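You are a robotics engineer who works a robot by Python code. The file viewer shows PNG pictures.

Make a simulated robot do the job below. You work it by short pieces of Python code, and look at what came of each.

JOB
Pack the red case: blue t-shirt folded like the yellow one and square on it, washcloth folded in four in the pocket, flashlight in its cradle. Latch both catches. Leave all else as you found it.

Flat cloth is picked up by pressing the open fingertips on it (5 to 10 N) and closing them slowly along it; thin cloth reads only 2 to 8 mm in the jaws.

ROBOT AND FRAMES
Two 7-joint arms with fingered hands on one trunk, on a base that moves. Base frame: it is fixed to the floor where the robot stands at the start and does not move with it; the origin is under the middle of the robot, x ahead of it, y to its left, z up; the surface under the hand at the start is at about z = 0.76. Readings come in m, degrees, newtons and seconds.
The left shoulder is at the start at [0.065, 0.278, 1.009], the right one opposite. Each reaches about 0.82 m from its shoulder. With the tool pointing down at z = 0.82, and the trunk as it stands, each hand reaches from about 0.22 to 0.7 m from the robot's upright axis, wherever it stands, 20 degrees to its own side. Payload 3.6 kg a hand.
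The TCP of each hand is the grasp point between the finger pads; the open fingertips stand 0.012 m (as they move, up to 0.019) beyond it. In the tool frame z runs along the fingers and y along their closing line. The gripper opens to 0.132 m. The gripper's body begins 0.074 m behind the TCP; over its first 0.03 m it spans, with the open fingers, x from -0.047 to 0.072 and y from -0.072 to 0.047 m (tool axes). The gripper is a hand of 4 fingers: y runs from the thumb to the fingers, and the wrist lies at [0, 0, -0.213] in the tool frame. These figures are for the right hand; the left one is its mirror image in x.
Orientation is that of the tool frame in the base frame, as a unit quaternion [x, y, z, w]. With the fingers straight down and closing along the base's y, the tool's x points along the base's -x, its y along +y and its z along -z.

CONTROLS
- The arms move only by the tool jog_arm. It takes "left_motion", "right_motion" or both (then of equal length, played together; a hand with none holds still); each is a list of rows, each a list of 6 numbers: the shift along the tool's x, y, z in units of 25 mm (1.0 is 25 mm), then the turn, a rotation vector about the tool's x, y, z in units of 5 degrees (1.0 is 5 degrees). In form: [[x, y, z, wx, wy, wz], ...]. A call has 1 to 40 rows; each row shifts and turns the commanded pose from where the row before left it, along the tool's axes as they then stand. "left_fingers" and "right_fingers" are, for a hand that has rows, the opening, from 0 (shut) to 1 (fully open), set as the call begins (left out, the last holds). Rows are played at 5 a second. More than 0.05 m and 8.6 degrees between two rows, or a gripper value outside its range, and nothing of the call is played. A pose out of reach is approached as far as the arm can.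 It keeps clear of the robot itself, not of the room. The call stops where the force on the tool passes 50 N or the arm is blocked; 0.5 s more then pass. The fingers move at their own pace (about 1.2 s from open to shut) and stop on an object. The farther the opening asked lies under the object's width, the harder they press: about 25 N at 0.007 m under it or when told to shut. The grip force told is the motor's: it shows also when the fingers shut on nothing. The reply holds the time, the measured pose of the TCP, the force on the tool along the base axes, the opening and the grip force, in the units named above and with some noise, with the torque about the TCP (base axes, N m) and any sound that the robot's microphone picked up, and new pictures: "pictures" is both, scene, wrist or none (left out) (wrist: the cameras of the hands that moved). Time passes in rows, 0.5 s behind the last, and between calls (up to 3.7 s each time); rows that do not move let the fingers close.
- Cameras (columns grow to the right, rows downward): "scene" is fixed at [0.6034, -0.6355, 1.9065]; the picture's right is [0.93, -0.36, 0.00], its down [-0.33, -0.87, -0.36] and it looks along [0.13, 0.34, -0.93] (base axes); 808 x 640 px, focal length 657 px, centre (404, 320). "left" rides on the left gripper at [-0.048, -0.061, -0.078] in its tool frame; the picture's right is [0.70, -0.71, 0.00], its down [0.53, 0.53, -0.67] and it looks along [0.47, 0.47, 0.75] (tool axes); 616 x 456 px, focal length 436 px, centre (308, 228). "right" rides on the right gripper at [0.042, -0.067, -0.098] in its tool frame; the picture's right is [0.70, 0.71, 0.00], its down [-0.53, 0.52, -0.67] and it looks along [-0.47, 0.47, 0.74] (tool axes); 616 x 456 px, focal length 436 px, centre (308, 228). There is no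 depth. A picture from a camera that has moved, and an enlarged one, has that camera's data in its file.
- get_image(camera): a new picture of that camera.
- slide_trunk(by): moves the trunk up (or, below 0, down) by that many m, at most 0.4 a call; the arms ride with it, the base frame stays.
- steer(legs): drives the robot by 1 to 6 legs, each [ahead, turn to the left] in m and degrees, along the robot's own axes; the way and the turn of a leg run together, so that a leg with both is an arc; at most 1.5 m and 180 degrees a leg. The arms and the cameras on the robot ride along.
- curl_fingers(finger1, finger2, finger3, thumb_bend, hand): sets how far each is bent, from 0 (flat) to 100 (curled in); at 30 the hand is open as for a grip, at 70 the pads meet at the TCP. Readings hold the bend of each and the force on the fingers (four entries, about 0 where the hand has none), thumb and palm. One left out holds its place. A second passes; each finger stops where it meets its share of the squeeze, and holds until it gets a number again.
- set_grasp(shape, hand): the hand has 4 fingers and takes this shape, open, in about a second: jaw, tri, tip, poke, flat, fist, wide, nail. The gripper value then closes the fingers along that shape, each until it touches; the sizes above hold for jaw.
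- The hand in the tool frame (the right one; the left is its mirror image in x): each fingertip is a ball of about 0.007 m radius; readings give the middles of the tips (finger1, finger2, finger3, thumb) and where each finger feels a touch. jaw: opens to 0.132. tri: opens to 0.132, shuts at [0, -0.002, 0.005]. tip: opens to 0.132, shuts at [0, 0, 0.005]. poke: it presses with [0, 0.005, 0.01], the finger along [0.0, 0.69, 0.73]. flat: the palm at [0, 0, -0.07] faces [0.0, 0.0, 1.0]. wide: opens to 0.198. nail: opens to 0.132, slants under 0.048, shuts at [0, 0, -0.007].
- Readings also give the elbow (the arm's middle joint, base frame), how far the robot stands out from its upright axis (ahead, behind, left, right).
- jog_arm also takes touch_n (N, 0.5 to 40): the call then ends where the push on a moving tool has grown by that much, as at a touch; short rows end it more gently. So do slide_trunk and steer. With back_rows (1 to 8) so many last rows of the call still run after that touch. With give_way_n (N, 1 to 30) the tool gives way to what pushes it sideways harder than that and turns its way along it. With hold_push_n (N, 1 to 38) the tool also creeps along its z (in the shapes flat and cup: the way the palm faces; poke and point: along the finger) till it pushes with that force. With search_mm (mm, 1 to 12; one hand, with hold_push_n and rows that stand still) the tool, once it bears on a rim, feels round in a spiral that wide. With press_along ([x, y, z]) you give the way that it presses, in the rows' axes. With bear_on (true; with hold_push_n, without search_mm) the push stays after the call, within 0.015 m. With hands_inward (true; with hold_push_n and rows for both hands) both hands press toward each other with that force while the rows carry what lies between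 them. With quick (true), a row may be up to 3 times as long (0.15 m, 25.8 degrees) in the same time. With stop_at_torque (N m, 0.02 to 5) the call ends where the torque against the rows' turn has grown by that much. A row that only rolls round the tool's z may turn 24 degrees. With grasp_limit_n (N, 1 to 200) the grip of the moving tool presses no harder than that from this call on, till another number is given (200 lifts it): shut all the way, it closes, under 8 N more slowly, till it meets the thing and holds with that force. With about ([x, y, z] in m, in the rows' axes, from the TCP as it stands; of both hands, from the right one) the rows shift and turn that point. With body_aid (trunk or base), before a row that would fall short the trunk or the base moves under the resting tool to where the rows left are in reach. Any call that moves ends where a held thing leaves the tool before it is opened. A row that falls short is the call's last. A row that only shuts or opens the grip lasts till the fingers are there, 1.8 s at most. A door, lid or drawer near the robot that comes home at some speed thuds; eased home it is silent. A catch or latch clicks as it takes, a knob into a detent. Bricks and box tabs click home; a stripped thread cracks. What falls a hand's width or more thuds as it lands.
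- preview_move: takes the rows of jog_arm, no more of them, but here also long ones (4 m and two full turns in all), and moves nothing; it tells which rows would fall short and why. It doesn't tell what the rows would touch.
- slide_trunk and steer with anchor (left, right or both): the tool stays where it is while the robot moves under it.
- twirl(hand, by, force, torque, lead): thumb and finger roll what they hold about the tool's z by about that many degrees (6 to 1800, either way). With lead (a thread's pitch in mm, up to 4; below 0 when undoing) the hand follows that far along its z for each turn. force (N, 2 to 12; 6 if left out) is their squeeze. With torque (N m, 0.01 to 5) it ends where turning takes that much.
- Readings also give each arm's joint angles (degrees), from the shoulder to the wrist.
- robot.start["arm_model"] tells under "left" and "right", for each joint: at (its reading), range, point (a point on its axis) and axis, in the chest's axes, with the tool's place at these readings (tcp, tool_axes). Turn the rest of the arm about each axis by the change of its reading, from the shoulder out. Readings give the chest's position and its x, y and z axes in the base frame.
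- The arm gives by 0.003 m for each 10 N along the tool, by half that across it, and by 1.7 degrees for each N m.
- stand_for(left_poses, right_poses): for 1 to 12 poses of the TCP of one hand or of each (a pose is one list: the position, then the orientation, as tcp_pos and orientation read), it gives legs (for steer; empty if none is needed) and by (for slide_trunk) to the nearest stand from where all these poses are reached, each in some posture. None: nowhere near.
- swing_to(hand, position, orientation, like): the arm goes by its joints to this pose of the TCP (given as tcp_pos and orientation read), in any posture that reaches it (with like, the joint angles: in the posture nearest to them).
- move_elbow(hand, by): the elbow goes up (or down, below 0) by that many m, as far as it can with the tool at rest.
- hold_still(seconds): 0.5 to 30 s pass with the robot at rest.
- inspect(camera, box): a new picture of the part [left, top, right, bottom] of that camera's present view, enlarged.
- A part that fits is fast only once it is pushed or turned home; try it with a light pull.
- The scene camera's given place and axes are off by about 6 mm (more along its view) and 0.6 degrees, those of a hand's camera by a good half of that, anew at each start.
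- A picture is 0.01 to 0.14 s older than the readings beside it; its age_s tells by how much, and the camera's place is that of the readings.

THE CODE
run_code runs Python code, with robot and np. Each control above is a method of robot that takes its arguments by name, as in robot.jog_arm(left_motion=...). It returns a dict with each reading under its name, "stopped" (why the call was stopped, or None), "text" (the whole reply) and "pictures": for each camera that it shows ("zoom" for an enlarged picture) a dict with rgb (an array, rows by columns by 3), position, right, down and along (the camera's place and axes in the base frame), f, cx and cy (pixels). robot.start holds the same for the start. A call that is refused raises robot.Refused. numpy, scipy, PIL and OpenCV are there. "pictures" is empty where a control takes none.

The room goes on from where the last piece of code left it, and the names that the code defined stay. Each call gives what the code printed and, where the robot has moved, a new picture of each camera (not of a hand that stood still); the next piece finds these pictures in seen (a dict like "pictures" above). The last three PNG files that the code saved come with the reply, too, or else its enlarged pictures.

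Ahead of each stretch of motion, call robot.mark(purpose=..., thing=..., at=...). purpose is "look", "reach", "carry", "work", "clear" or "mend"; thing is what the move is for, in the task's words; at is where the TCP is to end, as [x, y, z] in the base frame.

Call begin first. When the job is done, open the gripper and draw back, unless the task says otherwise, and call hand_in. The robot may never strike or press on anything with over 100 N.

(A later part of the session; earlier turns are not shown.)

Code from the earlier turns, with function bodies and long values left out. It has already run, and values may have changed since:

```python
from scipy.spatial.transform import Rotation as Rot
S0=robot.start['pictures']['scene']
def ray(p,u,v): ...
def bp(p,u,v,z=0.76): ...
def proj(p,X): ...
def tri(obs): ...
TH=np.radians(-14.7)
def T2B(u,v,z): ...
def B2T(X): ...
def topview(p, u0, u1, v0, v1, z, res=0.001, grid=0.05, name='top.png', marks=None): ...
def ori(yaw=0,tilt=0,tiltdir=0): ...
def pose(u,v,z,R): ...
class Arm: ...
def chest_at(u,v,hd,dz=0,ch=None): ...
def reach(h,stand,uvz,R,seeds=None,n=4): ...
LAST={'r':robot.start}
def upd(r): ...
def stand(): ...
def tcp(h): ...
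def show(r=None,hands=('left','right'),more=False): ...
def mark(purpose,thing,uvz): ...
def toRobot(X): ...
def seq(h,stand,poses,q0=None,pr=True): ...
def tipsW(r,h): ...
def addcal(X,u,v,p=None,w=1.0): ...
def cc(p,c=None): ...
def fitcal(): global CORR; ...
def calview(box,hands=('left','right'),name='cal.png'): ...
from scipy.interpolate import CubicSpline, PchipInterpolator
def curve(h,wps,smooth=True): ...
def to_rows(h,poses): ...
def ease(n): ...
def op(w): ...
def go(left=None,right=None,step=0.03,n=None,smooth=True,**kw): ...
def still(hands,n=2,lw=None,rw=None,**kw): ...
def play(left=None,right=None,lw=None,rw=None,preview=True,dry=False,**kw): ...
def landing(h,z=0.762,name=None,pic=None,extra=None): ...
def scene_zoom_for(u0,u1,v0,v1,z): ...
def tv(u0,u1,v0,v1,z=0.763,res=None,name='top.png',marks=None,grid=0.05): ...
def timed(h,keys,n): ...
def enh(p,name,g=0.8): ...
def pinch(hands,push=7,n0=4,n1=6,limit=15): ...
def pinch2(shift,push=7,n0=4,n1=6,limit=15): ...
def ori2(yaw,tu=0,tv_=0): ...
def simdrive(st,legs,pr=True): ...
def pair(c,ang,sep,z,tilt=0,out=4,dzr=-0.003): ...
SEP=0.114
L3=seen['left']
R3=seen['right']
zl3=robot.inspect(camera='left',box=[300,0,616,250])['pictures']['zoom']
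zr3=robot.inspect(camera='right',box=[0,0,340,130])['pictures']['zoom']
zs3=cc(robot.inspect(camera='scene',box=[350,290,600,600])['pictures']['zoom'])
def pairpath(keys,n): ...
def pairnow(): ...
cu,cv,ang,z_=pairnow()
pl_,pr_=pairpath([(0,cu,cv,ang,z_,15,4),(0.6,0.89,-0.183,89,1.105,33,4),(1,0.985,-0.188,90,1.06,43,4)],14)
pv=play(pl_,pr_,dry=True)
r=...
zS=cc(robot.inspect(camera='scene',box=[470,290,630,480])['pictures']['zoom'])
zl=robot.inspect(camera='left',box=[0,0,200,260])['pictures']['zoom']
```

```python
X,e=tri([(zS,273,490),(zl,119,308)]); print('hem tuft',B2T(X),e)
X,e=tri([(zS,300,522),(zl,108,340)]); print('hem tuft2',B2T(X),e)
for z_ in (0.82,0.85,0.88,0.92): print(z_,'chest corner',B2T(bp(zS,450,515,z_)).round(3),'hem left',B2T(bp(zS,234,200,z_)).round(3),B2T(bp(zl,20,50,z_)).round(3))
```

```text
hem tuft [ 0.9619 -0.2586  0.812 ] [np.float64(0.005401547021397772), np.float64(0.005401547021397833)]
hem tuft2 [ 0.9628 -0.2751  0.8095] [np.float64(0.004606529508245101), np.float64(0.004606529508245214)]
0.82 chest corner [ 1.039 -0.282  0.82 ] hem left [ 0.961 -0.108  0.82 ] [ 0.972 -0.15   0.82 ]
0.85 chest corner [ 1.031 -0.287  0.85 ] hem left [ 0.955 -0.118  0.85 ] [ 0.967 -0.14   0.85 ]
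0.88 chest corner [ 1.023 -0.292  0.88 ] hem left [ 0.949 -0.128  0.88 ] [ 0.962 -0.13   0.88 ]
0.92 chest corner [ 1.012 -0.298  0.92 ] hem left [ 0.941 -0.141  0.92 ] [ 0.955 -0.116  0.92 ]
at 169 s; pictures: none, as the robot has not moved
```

```python
cu,cv,ang,z_=pairnow()
pl_,pr_=pairpath([(0,cu,cv,ang,z_,43,4),(0.22,1.020,-0.188,90,1.068,47,4),(0.40,1.011,-0.188,90,1.040,46,4),(0.55,0.993,-0.188,90,1.018,44,4),(0.72,0.958,-0.188,90,0.990,41,4),(1,0.895,-0.188,90,0.935,36,4)],16)
pv=play(pl_,pr_,dry=True)
if 'every row is in reach' in pv['text']:
    mark('carry','blue t-shirt',(0.79,-0.131,0.825))
    r=play(pl_,pr_); show(r,more=True)
    zS=cc(robot.inspect(camera='scene',box=[420,300,600,480])['pictures']['zoom']); enh(zS,'a.png')
```

```text
16 rows: every row is in reach

t 172.5 stopped None stand [ 0.29  -0.094 -7.1  ] chest [0.2632, -0.1668, 1.1709] [0.9297, -0.3676, -0.0227]
  left [ 0.8946 -0.131   0.9343] z [ 0.59 -0.07 -0.81] yaw 140.7 F [ 2.6 -0.   1.1] w 0.0062 g 17.6 q [90.7, 24.4, -90.7, 78.6, -123.1, 65.4, 136.9]
     bend [67.0, 66.0, 70.0, 70.0] ff [0.0, 0.1, 0.0, 0.1, 0.1, 0.1] tips [[-0.0145, 0.0006, 0.0025], [-0.0001, 0.0163, 0.0032], [0.0067, 0.0005, 0.0062], [0.0, -0.0005, 0.0036]] elbow [0.681 0.147 1.19 ]
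  right [ 0.8947 -0.2455  0.9325] z [ 0.59  0.07 -0.81] yaw 39.3 F [0.5 0.6 0.1] w 0.0006 g 17.3 q [77.0, 33.4, -74.1, 83.3, 51.5, -63.3, -68.5]
     bend [66.0, 67.0, 68.0, 70.0] ff [0.0, 0.1, 0.1, 0.1, 0.0, 0.0] tips [[0.015, 0.0004, 0.0019], [-0.0007, 0.0136, 0.004], [-0.0073, -0.0001, 0.0081], [-0.0004, -0.0001, 0.0051]] elbow [ 0.592 -0.486  1.139]
    left joints allow a turn about the tool's z of [320.0, -60.0]
    right joints allow a turn about the tool's z of [290.0, -120.0]
at 172 s; pictures: scene, right, left, a.png
```

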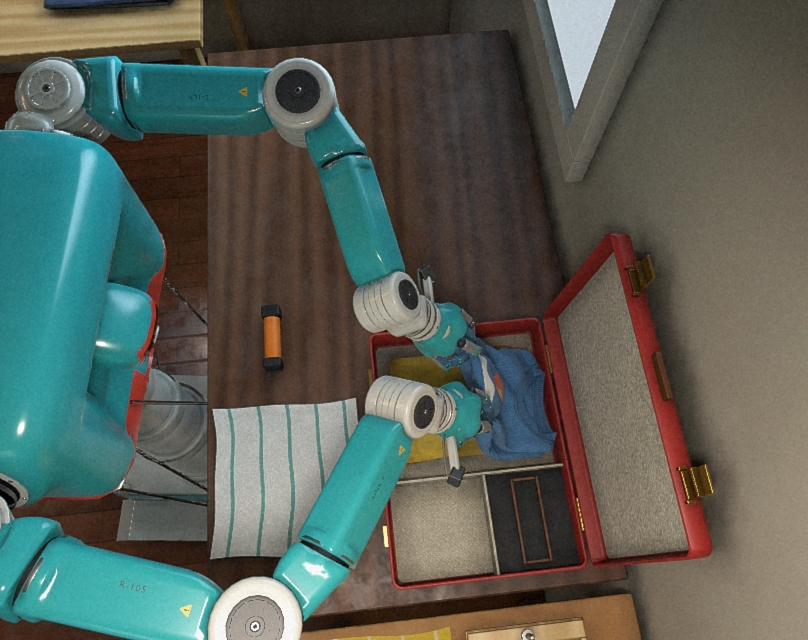

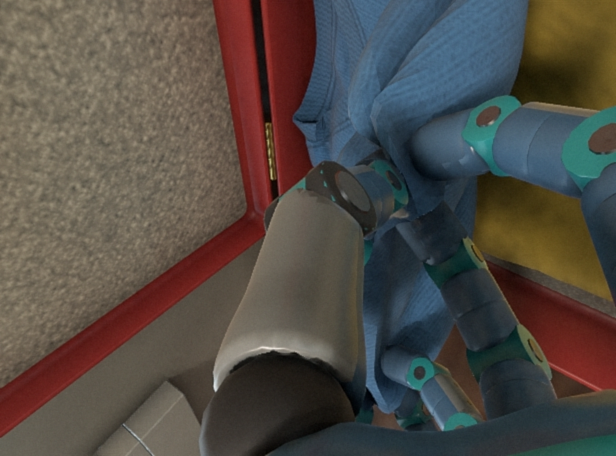

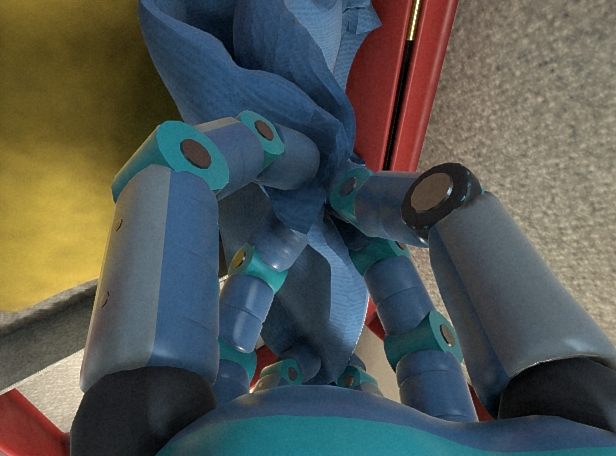

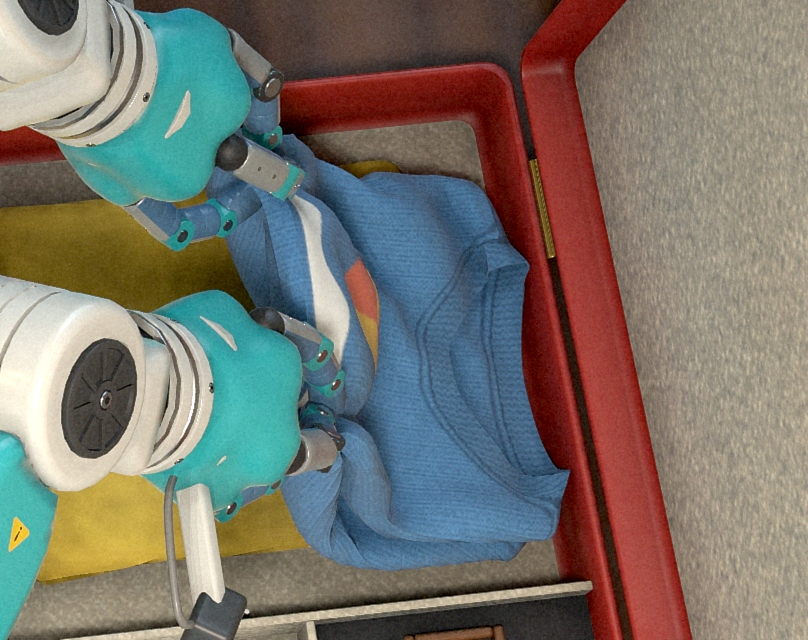

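```python
YEL=[(0.771,-0.092),(0.982,-0.087),(0.993,-0.118),(1.008,-0.133),(0.995,-0.187),(1.005,-0.241),(0.992,-0.254),(0.979,-0.284),(0.778,-0.280),(0.766,-0.268),(0.761,-0.19),(0.766,-0.11)]
tv(0.70,1.08,-0.34,-0.02,z=0.808,grid=0.02,marks=YEL);
print('collar tip L',B2T(tri([(zS,529,266),(seen['right'],294,120)])[0]))
```

```text
collar tip L [ 1.0337 -0.1564  0.8033]
at 172 s; pictures: top.png
```

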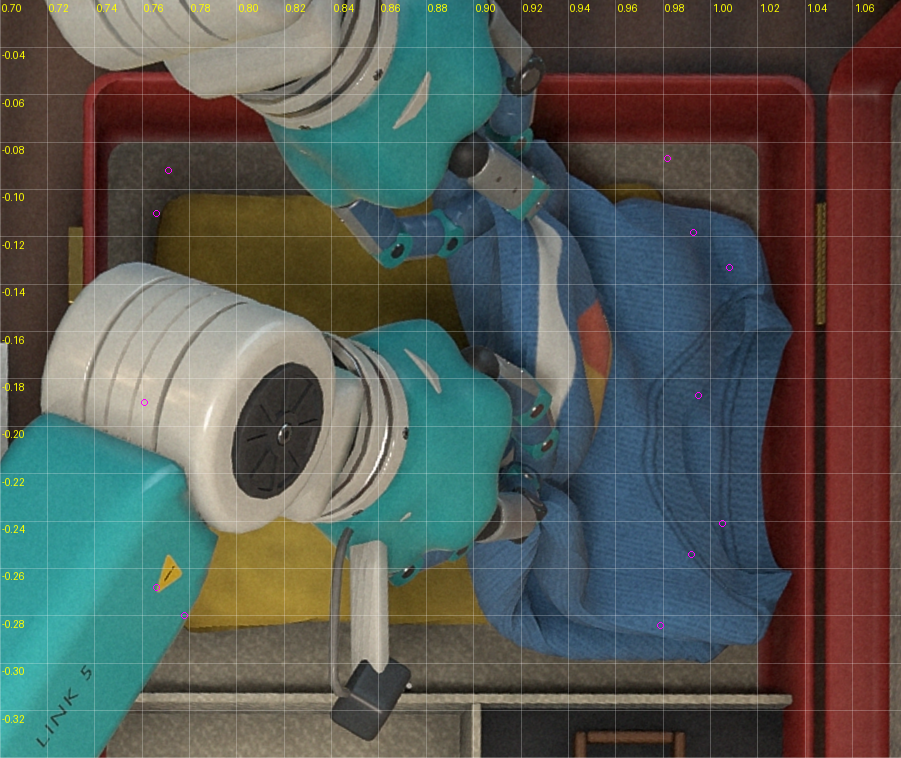

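```python
cu,cv,ang,z_=pairnow()
pl_,pr_=pairpath([(0,cu,cv,ang,z_,36,4),(0.55,0.83,-0.178,90.5,0.878,27,4),(1,0.792,-0.174,91,0.845,20,4)],10)
pv=play(pl_,pr_,dry=True)
if 'every row is in reach' in pv['text']:
    r=play(pl_,pr_); show(r,more=True)
    tv(0.70,1.08,-0.34,-0.02,z=0.803,grid=0.02,marks=YEL);
```

```text
10 rows: every row is in reach

t 175.0 stopped None stand [ 0.29  -0.094 -7.1  ] chest [0.2633, -0.1667, 1.1703] [0.9296, -0.3677, -0.0228]
  left [ 0.791  -0.1182  0.8454] z [ 0.34 -0.06 -0.94] yaw 137.7 F [2.9 0.5 0.9] w 0.0062 g 17.9 q [83.0, 25.2, -91.7, 89.0, -117.0, 67.0, 142.2]
     bend [67.0, 66.0, 70.0, 70.0] ff [0.0, 0.0, 0.1, 0.0, 0.0, 0.1] tips [[-0.0145, 0.0006, 0.0025], [-0.0001, 0.0163, 0.0032], [0.0067, 0.0005, 0.0062], [0.0, -0.0005, 0.0036]] elbow [0.68  0.164 1.148]
  right [ 0.793  -0.2309  0.8426] z [ 0.34  0.07 -0.94] yaw 44.2 F [0.4 0.7 0. ] w 0.0006 g 18.2 q [70.7, 32.9, -78.2, 91.8, 57.7, -68.7, -64.7]
     bend [66.0, 66.0, 68.0, 70.0] ff [0.0, 0.0, 0.0, 0.0, 0.0, 0.0] tips [[0.015, 0.0005, 0.0033], [-0.0007, 0.0136, 0.004], [-0.0073, -0.0001, 0.0081], [-0.0004, -0.0001, 0.0051]] elbow [ 0.58  -0.493  1.102]
    left joints allow a turn about the tool's z of [320.0, -60.0]
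    right joints allow a turn about the tool's z of [290.0, -120.0]
at 175 s; pictures: scene, right, left, top.png
```

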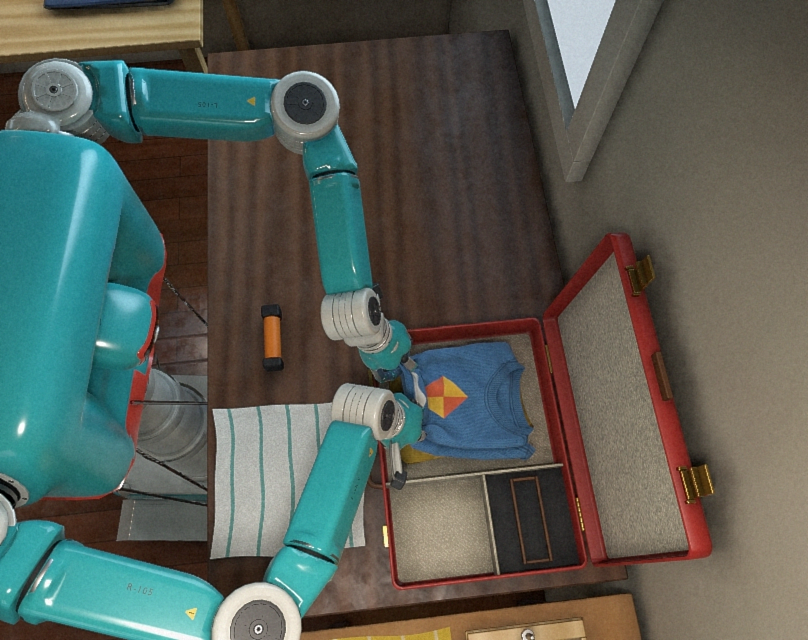

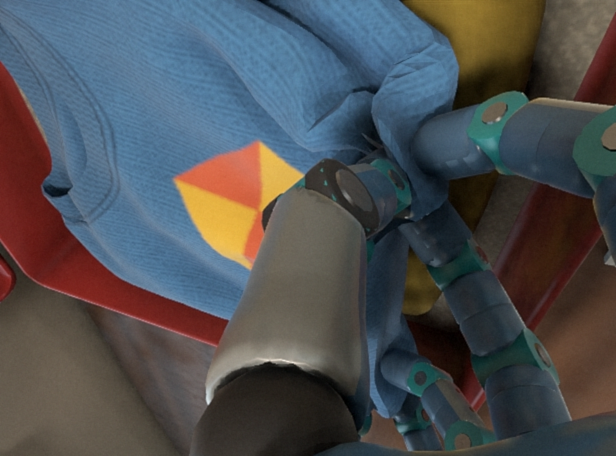

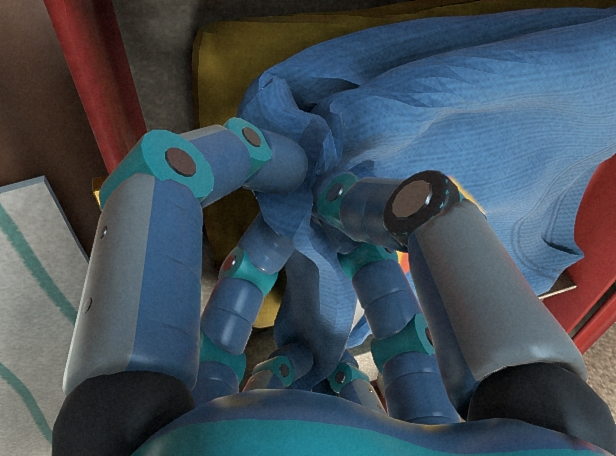

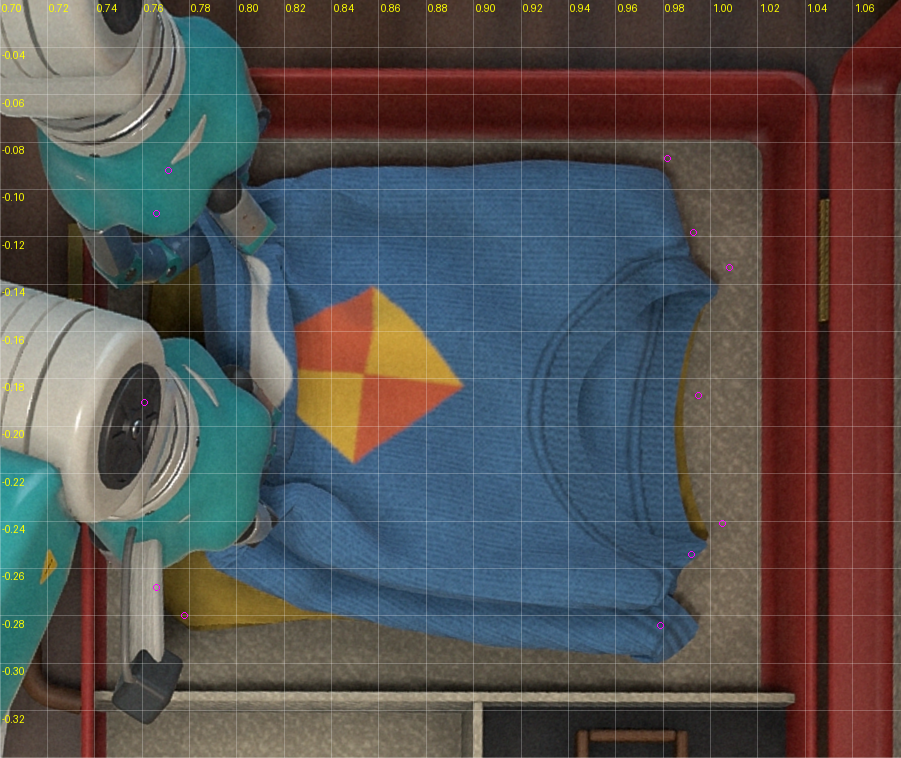

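```python
cu,cv,ang,z_=pairnow()
pl_,pr_=pairpath([(0,cu,cv,ang,z_,20,4),(1,0.792,-0.187,90,0.826,22,4)],4)
r=play(pl_,pr_); show(r)
mark('clear','blue t-shirt',(0.76,-0.09,0.91))
a,b=pair((0.79,-0.187),90,SEP,0.83,20,4); a2,b2=pair((0.78,-0.187),90,SEP+0.02,0.85,12,4); a3,b3=pair((0.755,-0.187),90,SEP+0.09,0.915,5,2)
n=9
pl_=timed('left',[(0.15,*a),(0.45,*a2),(1,*a3)],n); pr_=timed('right',[(0.15,*b),(0.45,*b2),(1,*b3)],n)
r=play(pl_,pr_,lw=0.045,rw=0.045); show(r)
tv(0.70,1.08,-0.34,-0.02,z=0.803,grid=0.02,marks=YEL);
```

```text
t 180.0 stopped None stand [ 0.29  -0.094 -7.1  ] chest [0.2629, -0.1666, 1.1704] [0.9296, -0.3678, -0.0225]
  left [ 0.7916 -0.1295  0.8265] z [ 0.38 -0.07 -0.92] yaw 137.4 F [2.4 0.4 1.7] w 0.0062 g 17.8 q [81.6, 22.0, -93.2, 86.4, -121.3, 66.0, 143.9]
  right [ 0.7917 -0.2434  0.8229] z [ 0.38  0.07 -0.92] yaw 43.1 F [-0.3  1.   0.8] w 0.0006 g 17.8 q [68.0, 34.3, -79.4, 93.0, 52.8, -66.0, -62.7]
    left joints allow a turn about the tool's z of [330.0, -60.0]
    right joints allow a turn about the tool's z of [280.0, -150.0]
t 182.2 stopped None stand [ 0.29  -0.094 -7.1  ] chest [0.2632, -0.1668, 1.1702] [0.9297, -0.3677, -0.0228]
  left [ 0.7551 -0.0854  0.9145] z [ 0.09 -0.04 -1.  ] yaw 134.6 F [2.6 1.  1.2] w 0.0456 g 0.0 q [87.3, 33.9, -84.6, 94.9, -94.9, 75.2, 130.6]
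  right [ 0.7551 -0.2897  0.912 ] z [ 0.09  0.04 -1.  ] yaw 44.7 F [ 0.2 -0.4 -0.1] w 0.0466 g 0.0 q [75.4, 43.0, -72.2, 96.2, 80.0, -81.7, -73.7]
    left joints allow a turn about the tool's z of [300.0, -40.0]
    right joints allow a turn about the tool's z of [250.0, -100.0]
at 182 s; pictures: scene, right, left, top.png
```

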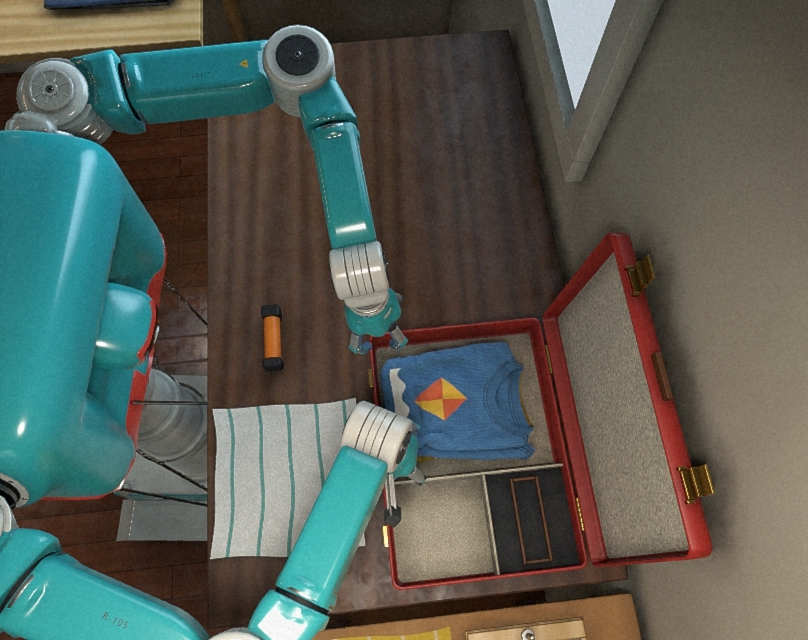

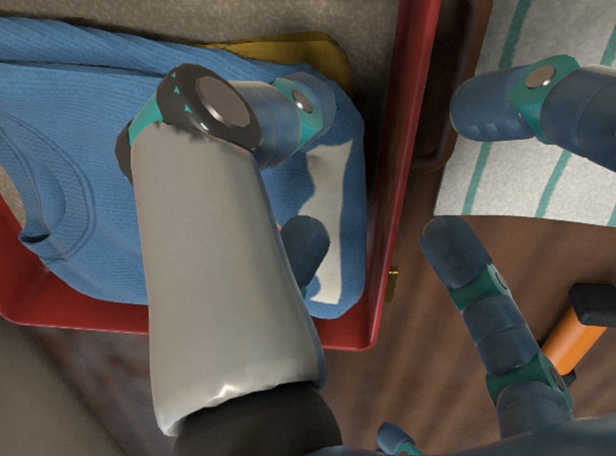

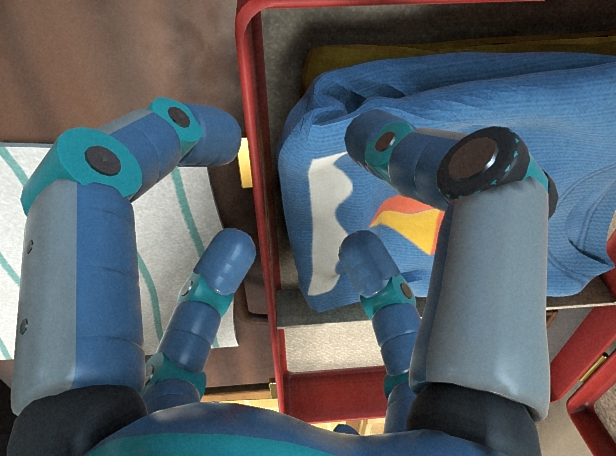

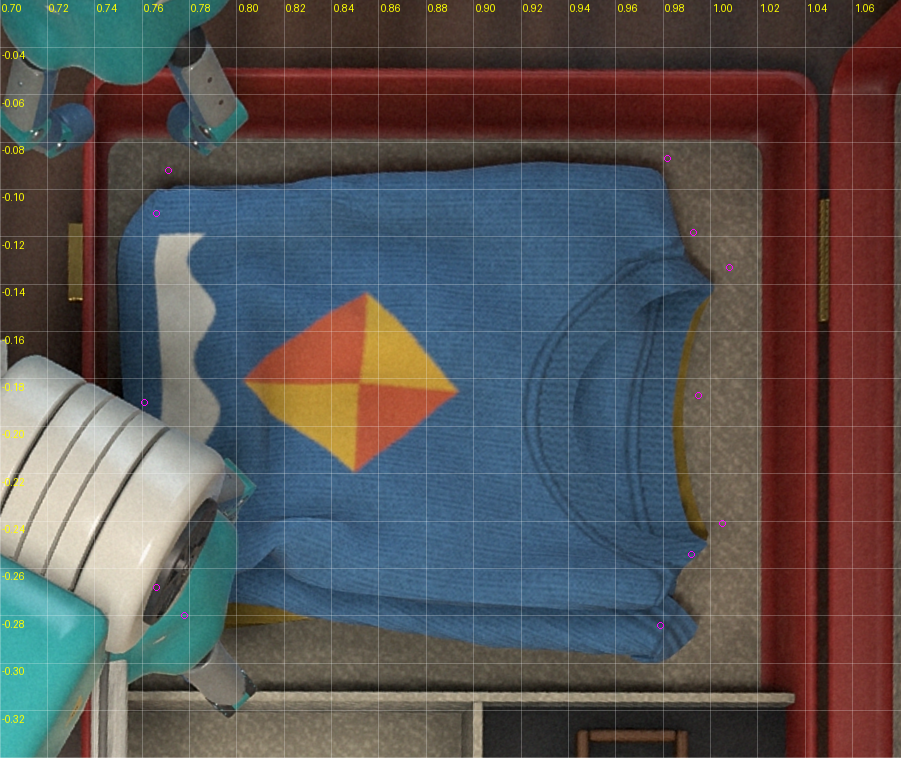

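```python
for n_,a,b in [('handle root L',(62,174),(198,284)),('handle corner L',(33,192),(180,296)),('handle root R',(72,307),(212,405))]:
    X,e=tri([(zl3,*a),(zs3,*b)]); print(n_,B2T(X),np.round(e,4))
topview(cc(S0),0.42,0.78,-0.45,-0.10,0.763,res=0.0005,name='top.png',grid=0.02)
GL=np.array([0.680,-0.174]); GR=np.array([0.674,-0.381])
OL=ori2(137,4,0); OR=ori2(45,4,0)
wl=[((0.69,-0.15,0.885),OL),((0.678,-0.172,0.83),OL),((*GL,0.787),OL)]
wr=[((0.685,-0.365,0.885),OR),((0.672,-0.381,0.83),OR),((*GR,0.785),OR)]
pv=go(wl,wr,dry=True)
# the rest of the fold, one long preview
def longprev(left=None,right=None):
    a={}
    if left: a['left_motion']=to_rows('left',left)
    if right: a['right_motion']=to_rows('right',right)
    print(robot.preview_move(**a)['text'].split('left fingertips')[0].split('right fingertips')[0])
longprev(wl+[((0.68,-0.17,0.87),ori2(137,12,0)),((0.585,-0.17,0.785),ori2(137,15,0)),((0.54,-0.17,0.785),ori2(137,0,0))],
         wr+[((0.675,-0.385,0.87),ori2(45,12,0)),((0.585,-0.385,0.785),ori2(45,30,0)),((0.54,-0.385,0.785),ori2(45,0,0))])
```

```text
handle root L [ 0.7337 -0.2155  0.7946] [0.0026 0.0026]
handle corner L [ 0.717  -0.2239  0.7931] [0.0016 0.0016]
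handle root R [ 0.7351 -0.3144  0.7946] [0.0022 0.0022]
10 rows: every row is in reach

every row is in reach
at 182 s; pictures: scene, top.png
```

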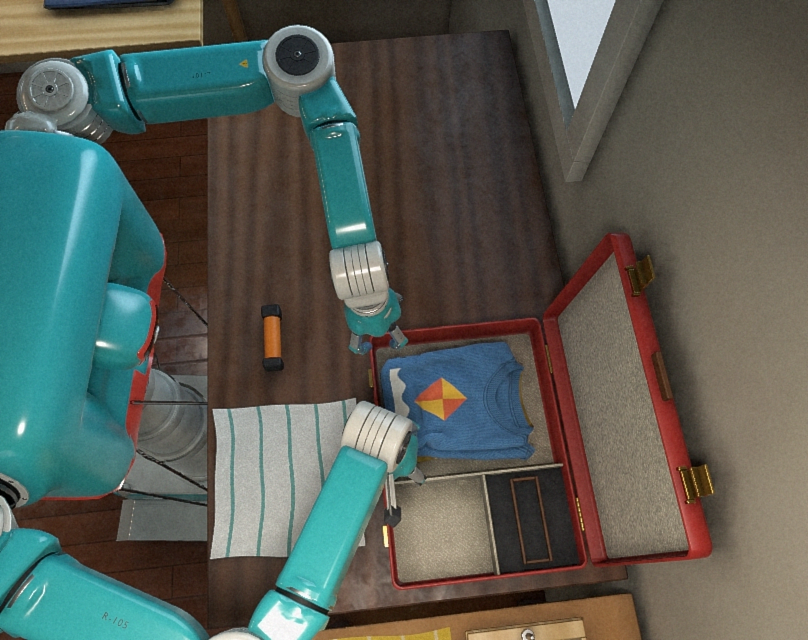

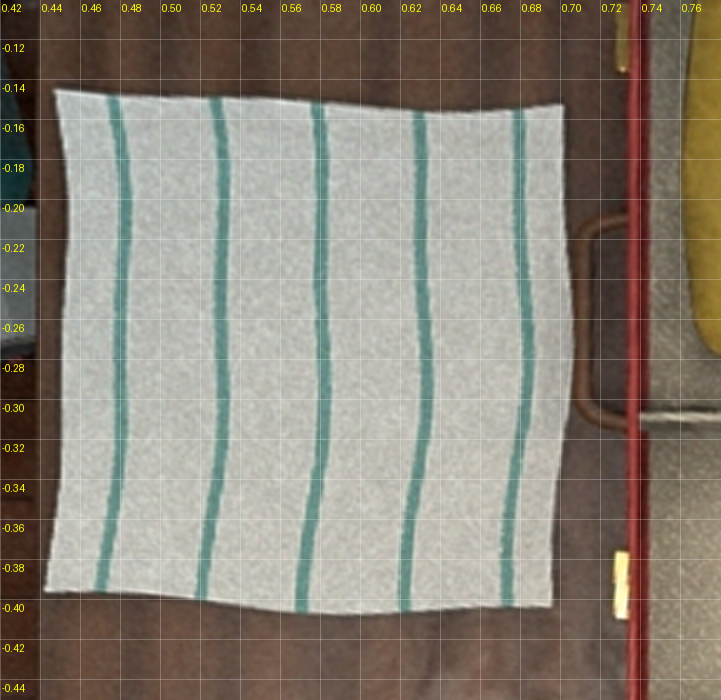

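```python
mark('reach','washcloth',(*GL,0.776))
r=go(wl,wr,lw=0.043,rw=0.043); show(r)
pl=landing('left',0.762); pr=landing('right',0.761)
```

```text
t 184.7 stopped None stand [ 0.29  -0.094 -7.1  ] chest [0.263, -0.1667, 1.1706] [0.9297, -0.3677, -0.0226]
  left [ 0.6804 -0.1734  0.7862] z [ 0.07  0.01 -1.  ] yaw 137.4 F [2.5 1.  1.2] w 0.0412 g 0.1 q [79.6, 10.4, -92.9, 80.4, -104.5, 70.2, 143.6]
  right [ 0.6744 -0.3818  0.7849] z [ 0.07 -0.   -1.  ] yaw 44.9 F [ 0.5 -0.4 -0.2] w 0.0428 g 0.0 q [58.6, 55.0, -79.6, 107.6, 65.4, -70.0, -73.3]
    left joints allow a turn about the tool's z of [310.0, -30.0]
    right joints allow a turn about the tool's z of [290.0, -100.0]
at 185 s; pictures: scene, right, left, left_land.png, right_land.png
```

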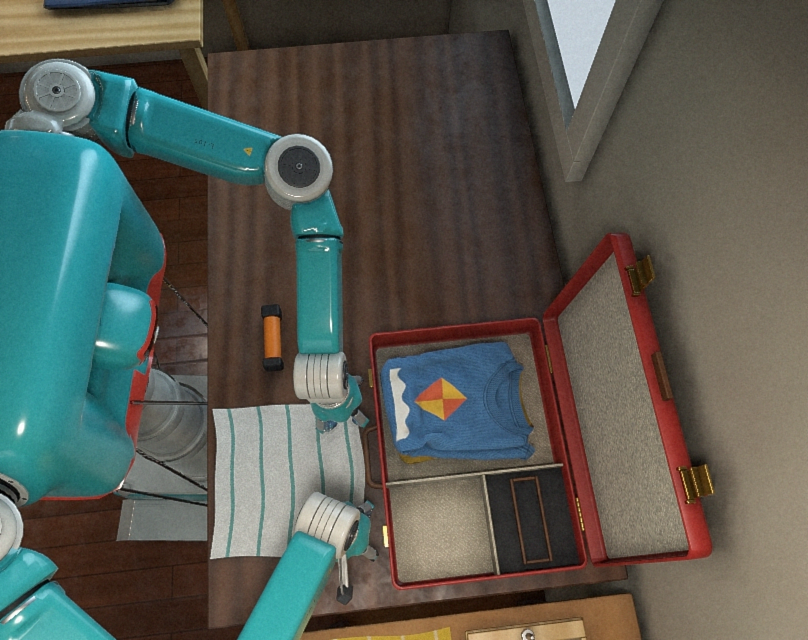

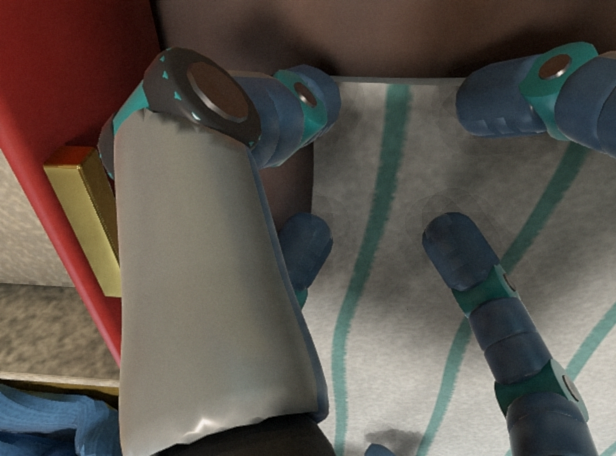

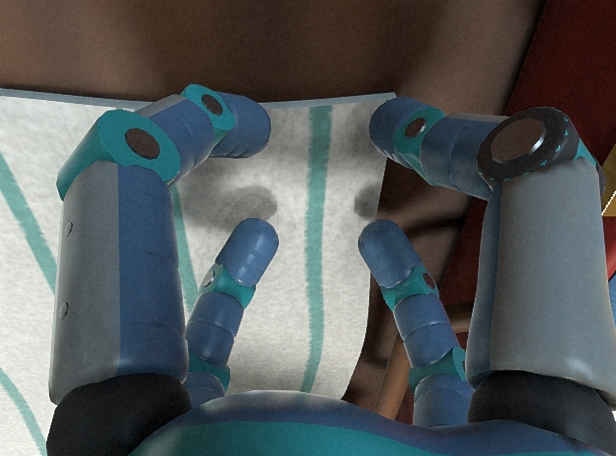

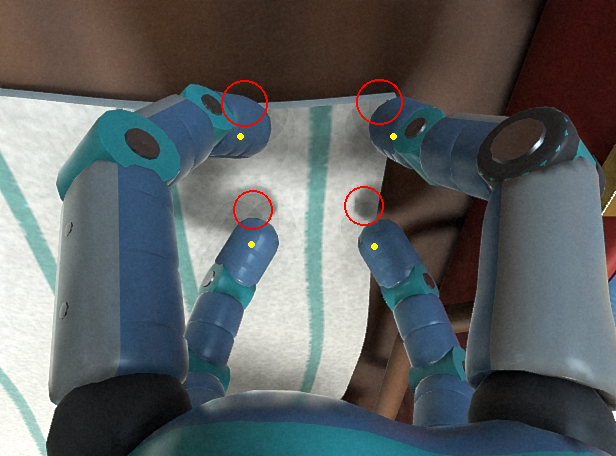

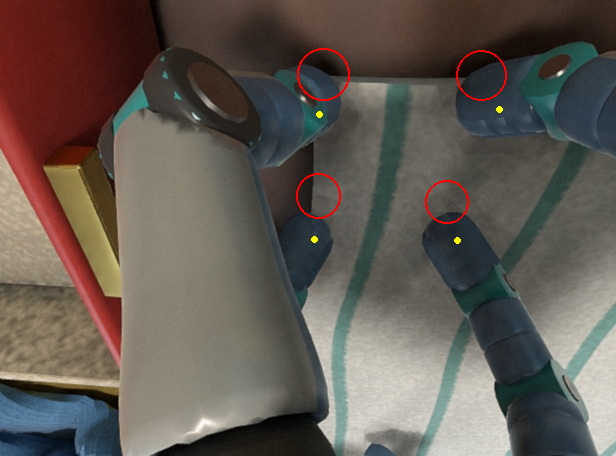

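```python
show(None,more=True)
for h,p in (('left',pl),('right',pr)):
    P,R=LAST['r'][h+'_tcp_pos'],Rot.from_quat(LAST['r'][h+'_orientation'])
    print(h,R.inv().apply(p['position']-P),R.inv().apply(p['along']),p['f'],p['cx'],p['cy'])
```

```text
t 184.7 stopped None stand [ 0.29  -0.094 -7.1  ] chest [0.263, -0.1667, 1.1706] [0.9297, -0.3677, -0.0226]
  left [ 0.6804 -0.1734  0.7862] z [ 0.07  0.01 -1.  ] yaw 137.4 F [2.5 1.  1.2] w 0.0412 g 0.1 q [79.6, 10.4, -92.9, 80.4, -104.5, 70.2, 143.6]
     bend [57.0, 57.0, 57.0, 58.0] ff [0.0, 0.0, 0.0, 0.1, 0.1, 0.0] tips [[-0.028, -0.0004, 0.0045], [-0.0006, 0.0283, 0.0052], [0.0275, 0.0008, 0.0051], [0.0005, -0.0279, 0.0057]] elbow [0.661 0.095 1.107]
  right [ 0.6744 -0.3818  0.7849] z [ 0.07 -0.   -1.  ] yaw 44.9 F [ 0.5 -0.4 -0.2] w 0.0428 g 0.0 q [58.6, 55.0, -79.6, 107.6, 65.4, -70.0, -73.3]
     bend [57.0, 57.0, 57.0, 57.0] ff [0.0, 0.0, 0.0, 0.1, 0.1, 0.1] tips [[0.0281, -0.0002, 0.0044], [-0.0002, 0.028, 0.0052], [-0.028, -0.0006, 0.0052], [0.0, -0.0273, 0.0041]] elbow [ 0.501 -0.603  1.098]
left [-0.0564 -0.0536 -0.0947] [0.4719 0.4753 0.7427] 436.3 308.0 228.0
right [ 0.0301 -0.0606 -0.083 ] [-0.4744  0.4695  0.7447] 436.3 308.0 228.0
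at 185 s; pictures: none, as the robot has not moved
```

```python
for i in range(3):
    for h in ('left','right'):
        g=robot.get_image(camera=h); p=g['pictures'][h]
        P,R=LAST['r'][h+'_tcp_pos'],Rot.from_quat(LAST['r'][h+'_orientation'])
        print(h,R.inv().apply(p['position']-P),R.inv().apply(p['right']),p['age_s'],g['text'][:100])
for h in ('left','right'):
    p=seen[h]; P,R=LAST['r'][h+'_tcp_pos'],Rot.from_quat(LAST['r'][h+'_orientation'])
    print('seen',h,R.inv().apply(p['position']-P))
print('L3',B2T(L3['position']),'R3',B2T(R3['position']))
print('expected L3',np.array([0.646,-0.0643,1.1104])+(Rot.from_euler('z',-TH)*pair((0,0),85.4,0.114,0,15,4)[0][1]).apply([-0.048,-0.061,-0.078]))
print('expected R3',np.array([0.637,-0.1779,1.1077])+(Rot.from_euler('z',-TH)*pair((0,0),85.4,0.114,0,15,4)[1][1]).apply([0.042,-0.067,-0.098]))
zS=cc(robot.inspect(camera='scene',box=[270,340,420,620])['pictures']['zoom'])
```

```text
left [-0.0564 -0.0536 -0.0947] [ 0.7084 -0.7058  0.0014] 0.039 taken
right [ 0.0301 -0.0606 -0.083 ] [ 0.703   0.7111 -0.0005] 0.036 taken
left [-0.0564 -0.0536 -0.0947] [ 0.7084 -0.7058  0.0014] 0.039 taken
right [ 0.0301 -0.0606 -0.083 ] [ 0.703   0.7111 -0.0005] 0.036 taken
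left [-0.0564 -0.0536 -0.0947] [ 0.7084 -0.7058  0.0014] 0.039 taken
right [ 0.0301 -0.0606 -0.083 ] [ 0.703   0.7111 -0.0005] 0.036 taken
seen left [-0.0564 -0.0536 -0.0947]
seen right [ 0.0301 -0.0606 -0.083 ]
L3 [0.6407 0.0277 1.1976] R3 [ 0.6277 -0.2578  1.198 ]
expected L3 [0.642  0.0186 1.1826]
expected R3 [ 0.6227 -0.2608  1.2014]
at 185 s; pictures: 357_zoom.png
```

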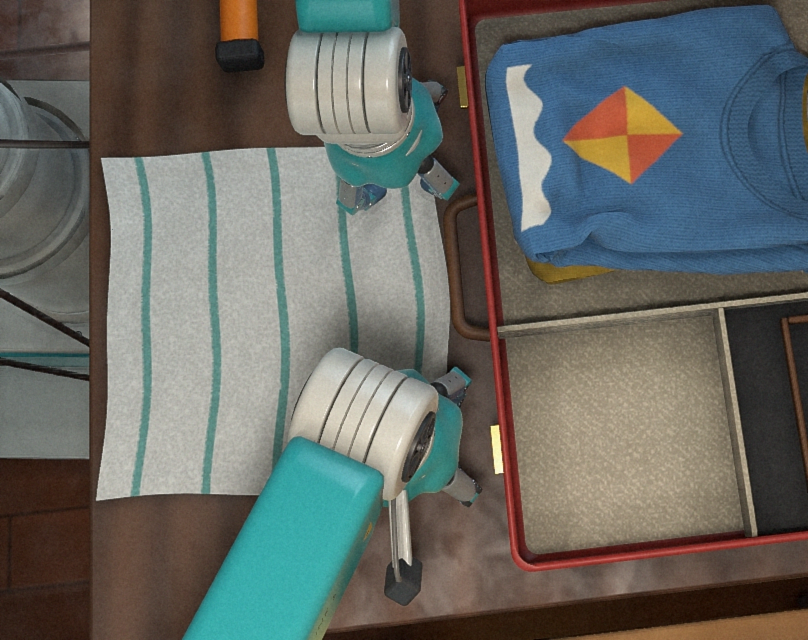

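```python
r=go([((0.680,-0.177,0.778),OL)],[((0.672,-0.377,0.776),OR)],n=2)
mark('work','washcloth',(0.67,-0.186,0.775))
pinch2({'left':(-0.009,-0.009),'right':(-0.009,0.009)},push=7,limit=15)
tv(0.42,0.78,-0.45,-0.10,z=0.763,grid=0.02);
```

```text
t 186.5 stopped None stand [ 0.29  -0.094 -7.1  ] chest [0.2621, -0.1663, 1.1705] [0.9297, -0.3677, -0.0215]
  left [ 0.68   -0.1775  0.7774] z [ 0.07 -0.   -1.  ] yaw 137.2 F [2.6 2.2 6.5] w 0.042 g 0.0 q [78.7, 9.3, -93.4, 78.8, -105.4, 69.1, 143.3]
  right [ 0.672  -0.3769  0.7745] z [ 0.07 -0.   -1.  ] yaw 44.9 F [-1.1 -0.3  6.4] w 0.0432 g 0.1 q [57.8, 53.6, -80.2, 106.6, 64.2, -69.5, -72.8]
t 188.2 stopped None stand [ 0.29  -0.094 -7.1  ] chest [0.262, -0.1661, 1.1704] [0.9297, -0.3677, -0.0214]
  left [ 0.671  -0.1866  0.7783] z [ 0.07 -0.01 -1.  ] yaw 137.3 F [2.4 0.9 7.8] w 0.0032 g 6.9 q [78.9, 7.8, -93.3, 78.7, -105.9, 69.4, 144.8]
  right [ 0.664  -0.3669  0.7743] z [ 0.07 -0.   -1.  ] yaw 44.8 F [ 0.3 -0.7  9.8] w 0.0056 g 1.1 q [57.5, 53.0, -80.4, 108.5, 62.6, -70.2, -70.3]
t 188.9 stopped None stand [ 0.29  -0.094 -7.1  ] chest [0.2623, -0.1664, 1.1704] [0.9297, -0.3677, -0.0218]
  left [ 0.671  -0.1869  0.7774] z [ 0.07 -0.01 -1.  ] yaw 137.3 F [2.4 0.5 7.2] w 0.0028 g 14.8 q [78.9, 7.7, -93.3, 78.6, -105.9, 69.4, 144.9]
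     bend [67.0, 67.0, 67.0, 70.0] ff [0.0, 0.1, 0.0, 0.0, 0.0, 0.0] tips [[-0.0136, -0.0007, 0.0052], [-0.0007, 0.0126, 0.0057], [0.011, -0.0001, 0.0059], [-0.0004, -0.0069, 0.006]] elbow [0.654 0.083 1.099]
  right [ 0.6641 -0.367   0.7736] z [ 0.08 -0.   -1.  ] yaw 44.8 F [0.4 0.8 6.8] w 0.0052 g 15.0 q [57.4, 53.0, -80.4, 108.6, 62.5, -70.1, -70.2]
     bend [66.0, 69.0, 66.0, 70.0] ff [0.1, 0.1, 0.0, 0.0, 0.0, 0.0] tips [[0.0156, -0.0001, 0.0032], [0.0002, 0.0101, 0.0044], [-0.0143, -0.0008, 0.0058], [0.0, -0.0057, 0.0065]] elbow [ 0.502 -0.597  1.087]
at 189 s; pictures: scene, right, left, top.png
```

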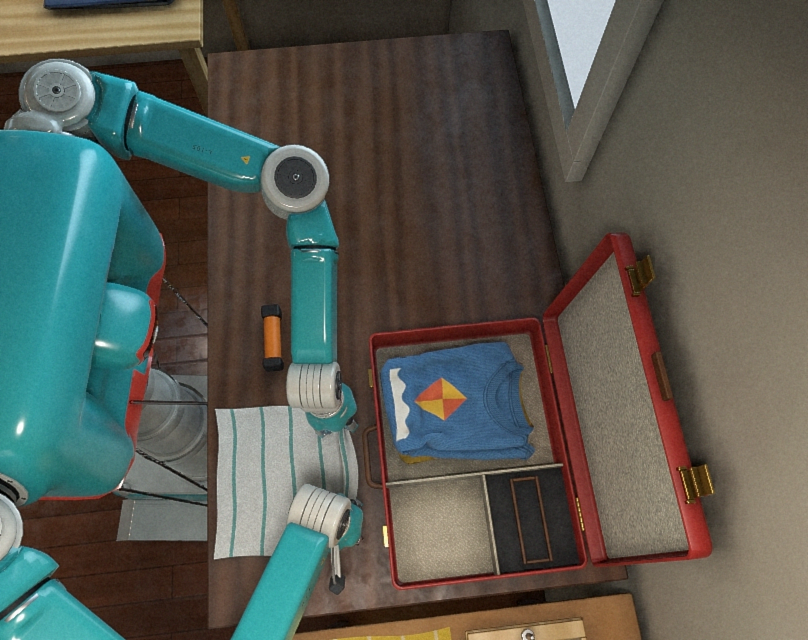

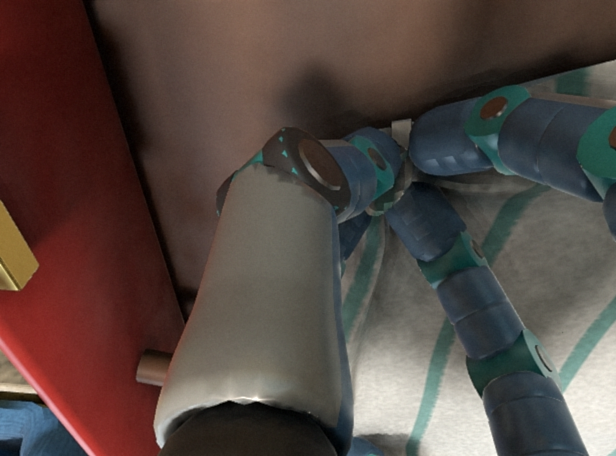

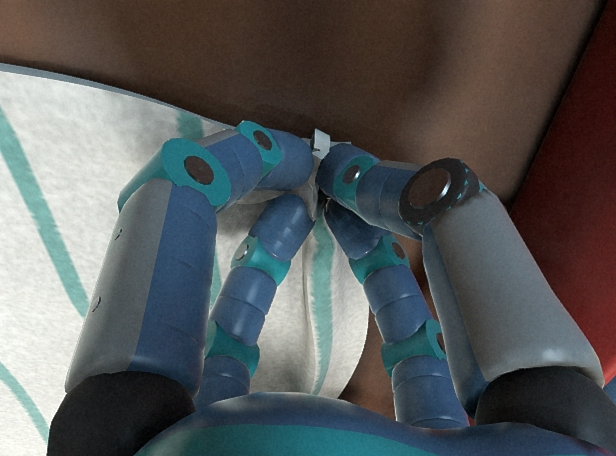

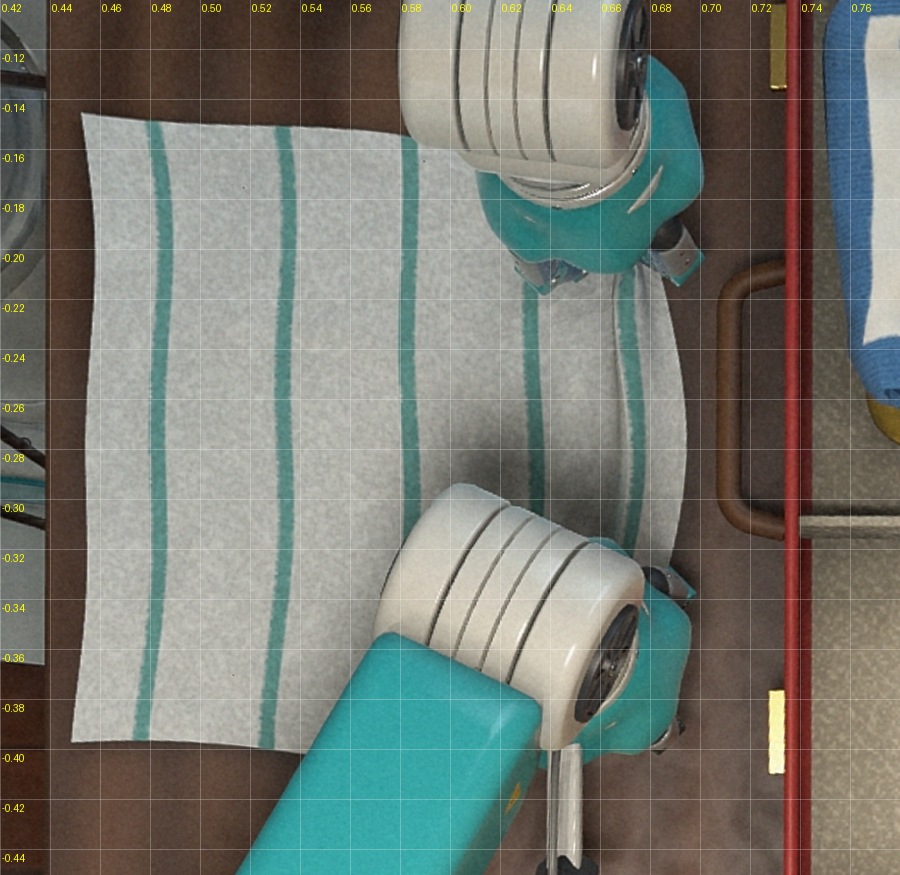

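```python
n=14
pl_=timed('left',[(0.15,(0.671,-0.187,0.80),ori2(137,5,0)),(0.6,(0.70,-0.186,0.862),ori2(137,12,0)),(1,(0.645,-0.185,0.856),ori2(137,16,0))],n)
pr_=timed('right',[(0.15,(0.665,-0.367,0.797),ori2(45,5,0)),(0.6,(0.696,-0.367,0.859),ori2(45,14,0)),(1,(0.641,-0.367,0.853),ori2(45,24,0))],n)
pv=play(pl_,pr_,dry=True)
if 'every row is in reach' in pv['text']:
    mark('work','washcloth',(0.575,-0.185,0.787))
    r=play(pl_,pr_); show(r)
    tv(0.42,0.78,-0.45,-0.10,z=0.763,grid=0.02);
```

```text
14 rows: every row is in reach

t 192.2 stopped None stand [ 0.29  -0.094 -7.1  ] chest [0.2628, -0.1667, 1.1702] [0.9297, -0.3676, -0.0225]
  left [ 0.6457 -0.1847  0.8534] z [ 0.27  0.   -0.96] yaw 137.7 F [ 2.3 -0.4  1.3] w 0.0028 g 15.2 q [88.1, 10.1, -92.1, 97.3, -112.7, 78.8, 163.0]
  right [ 0.641  -0.3675  0.8504] z [ 0.4   0.   -0.92] yaw 42.9 F [0.4 1.6 0.4] w 0.0048 g 14.9 q [55.5, 63.8, -77.7, 134.1, 40.7, -74.6, -53.1]
    left joints allow a turn about the tool's z of [290.0, -40.0]
    right joints allow a turn about the tool's z of [310.0, -170.0]
at 192 s; pictures: scene, right, left, top.png
```

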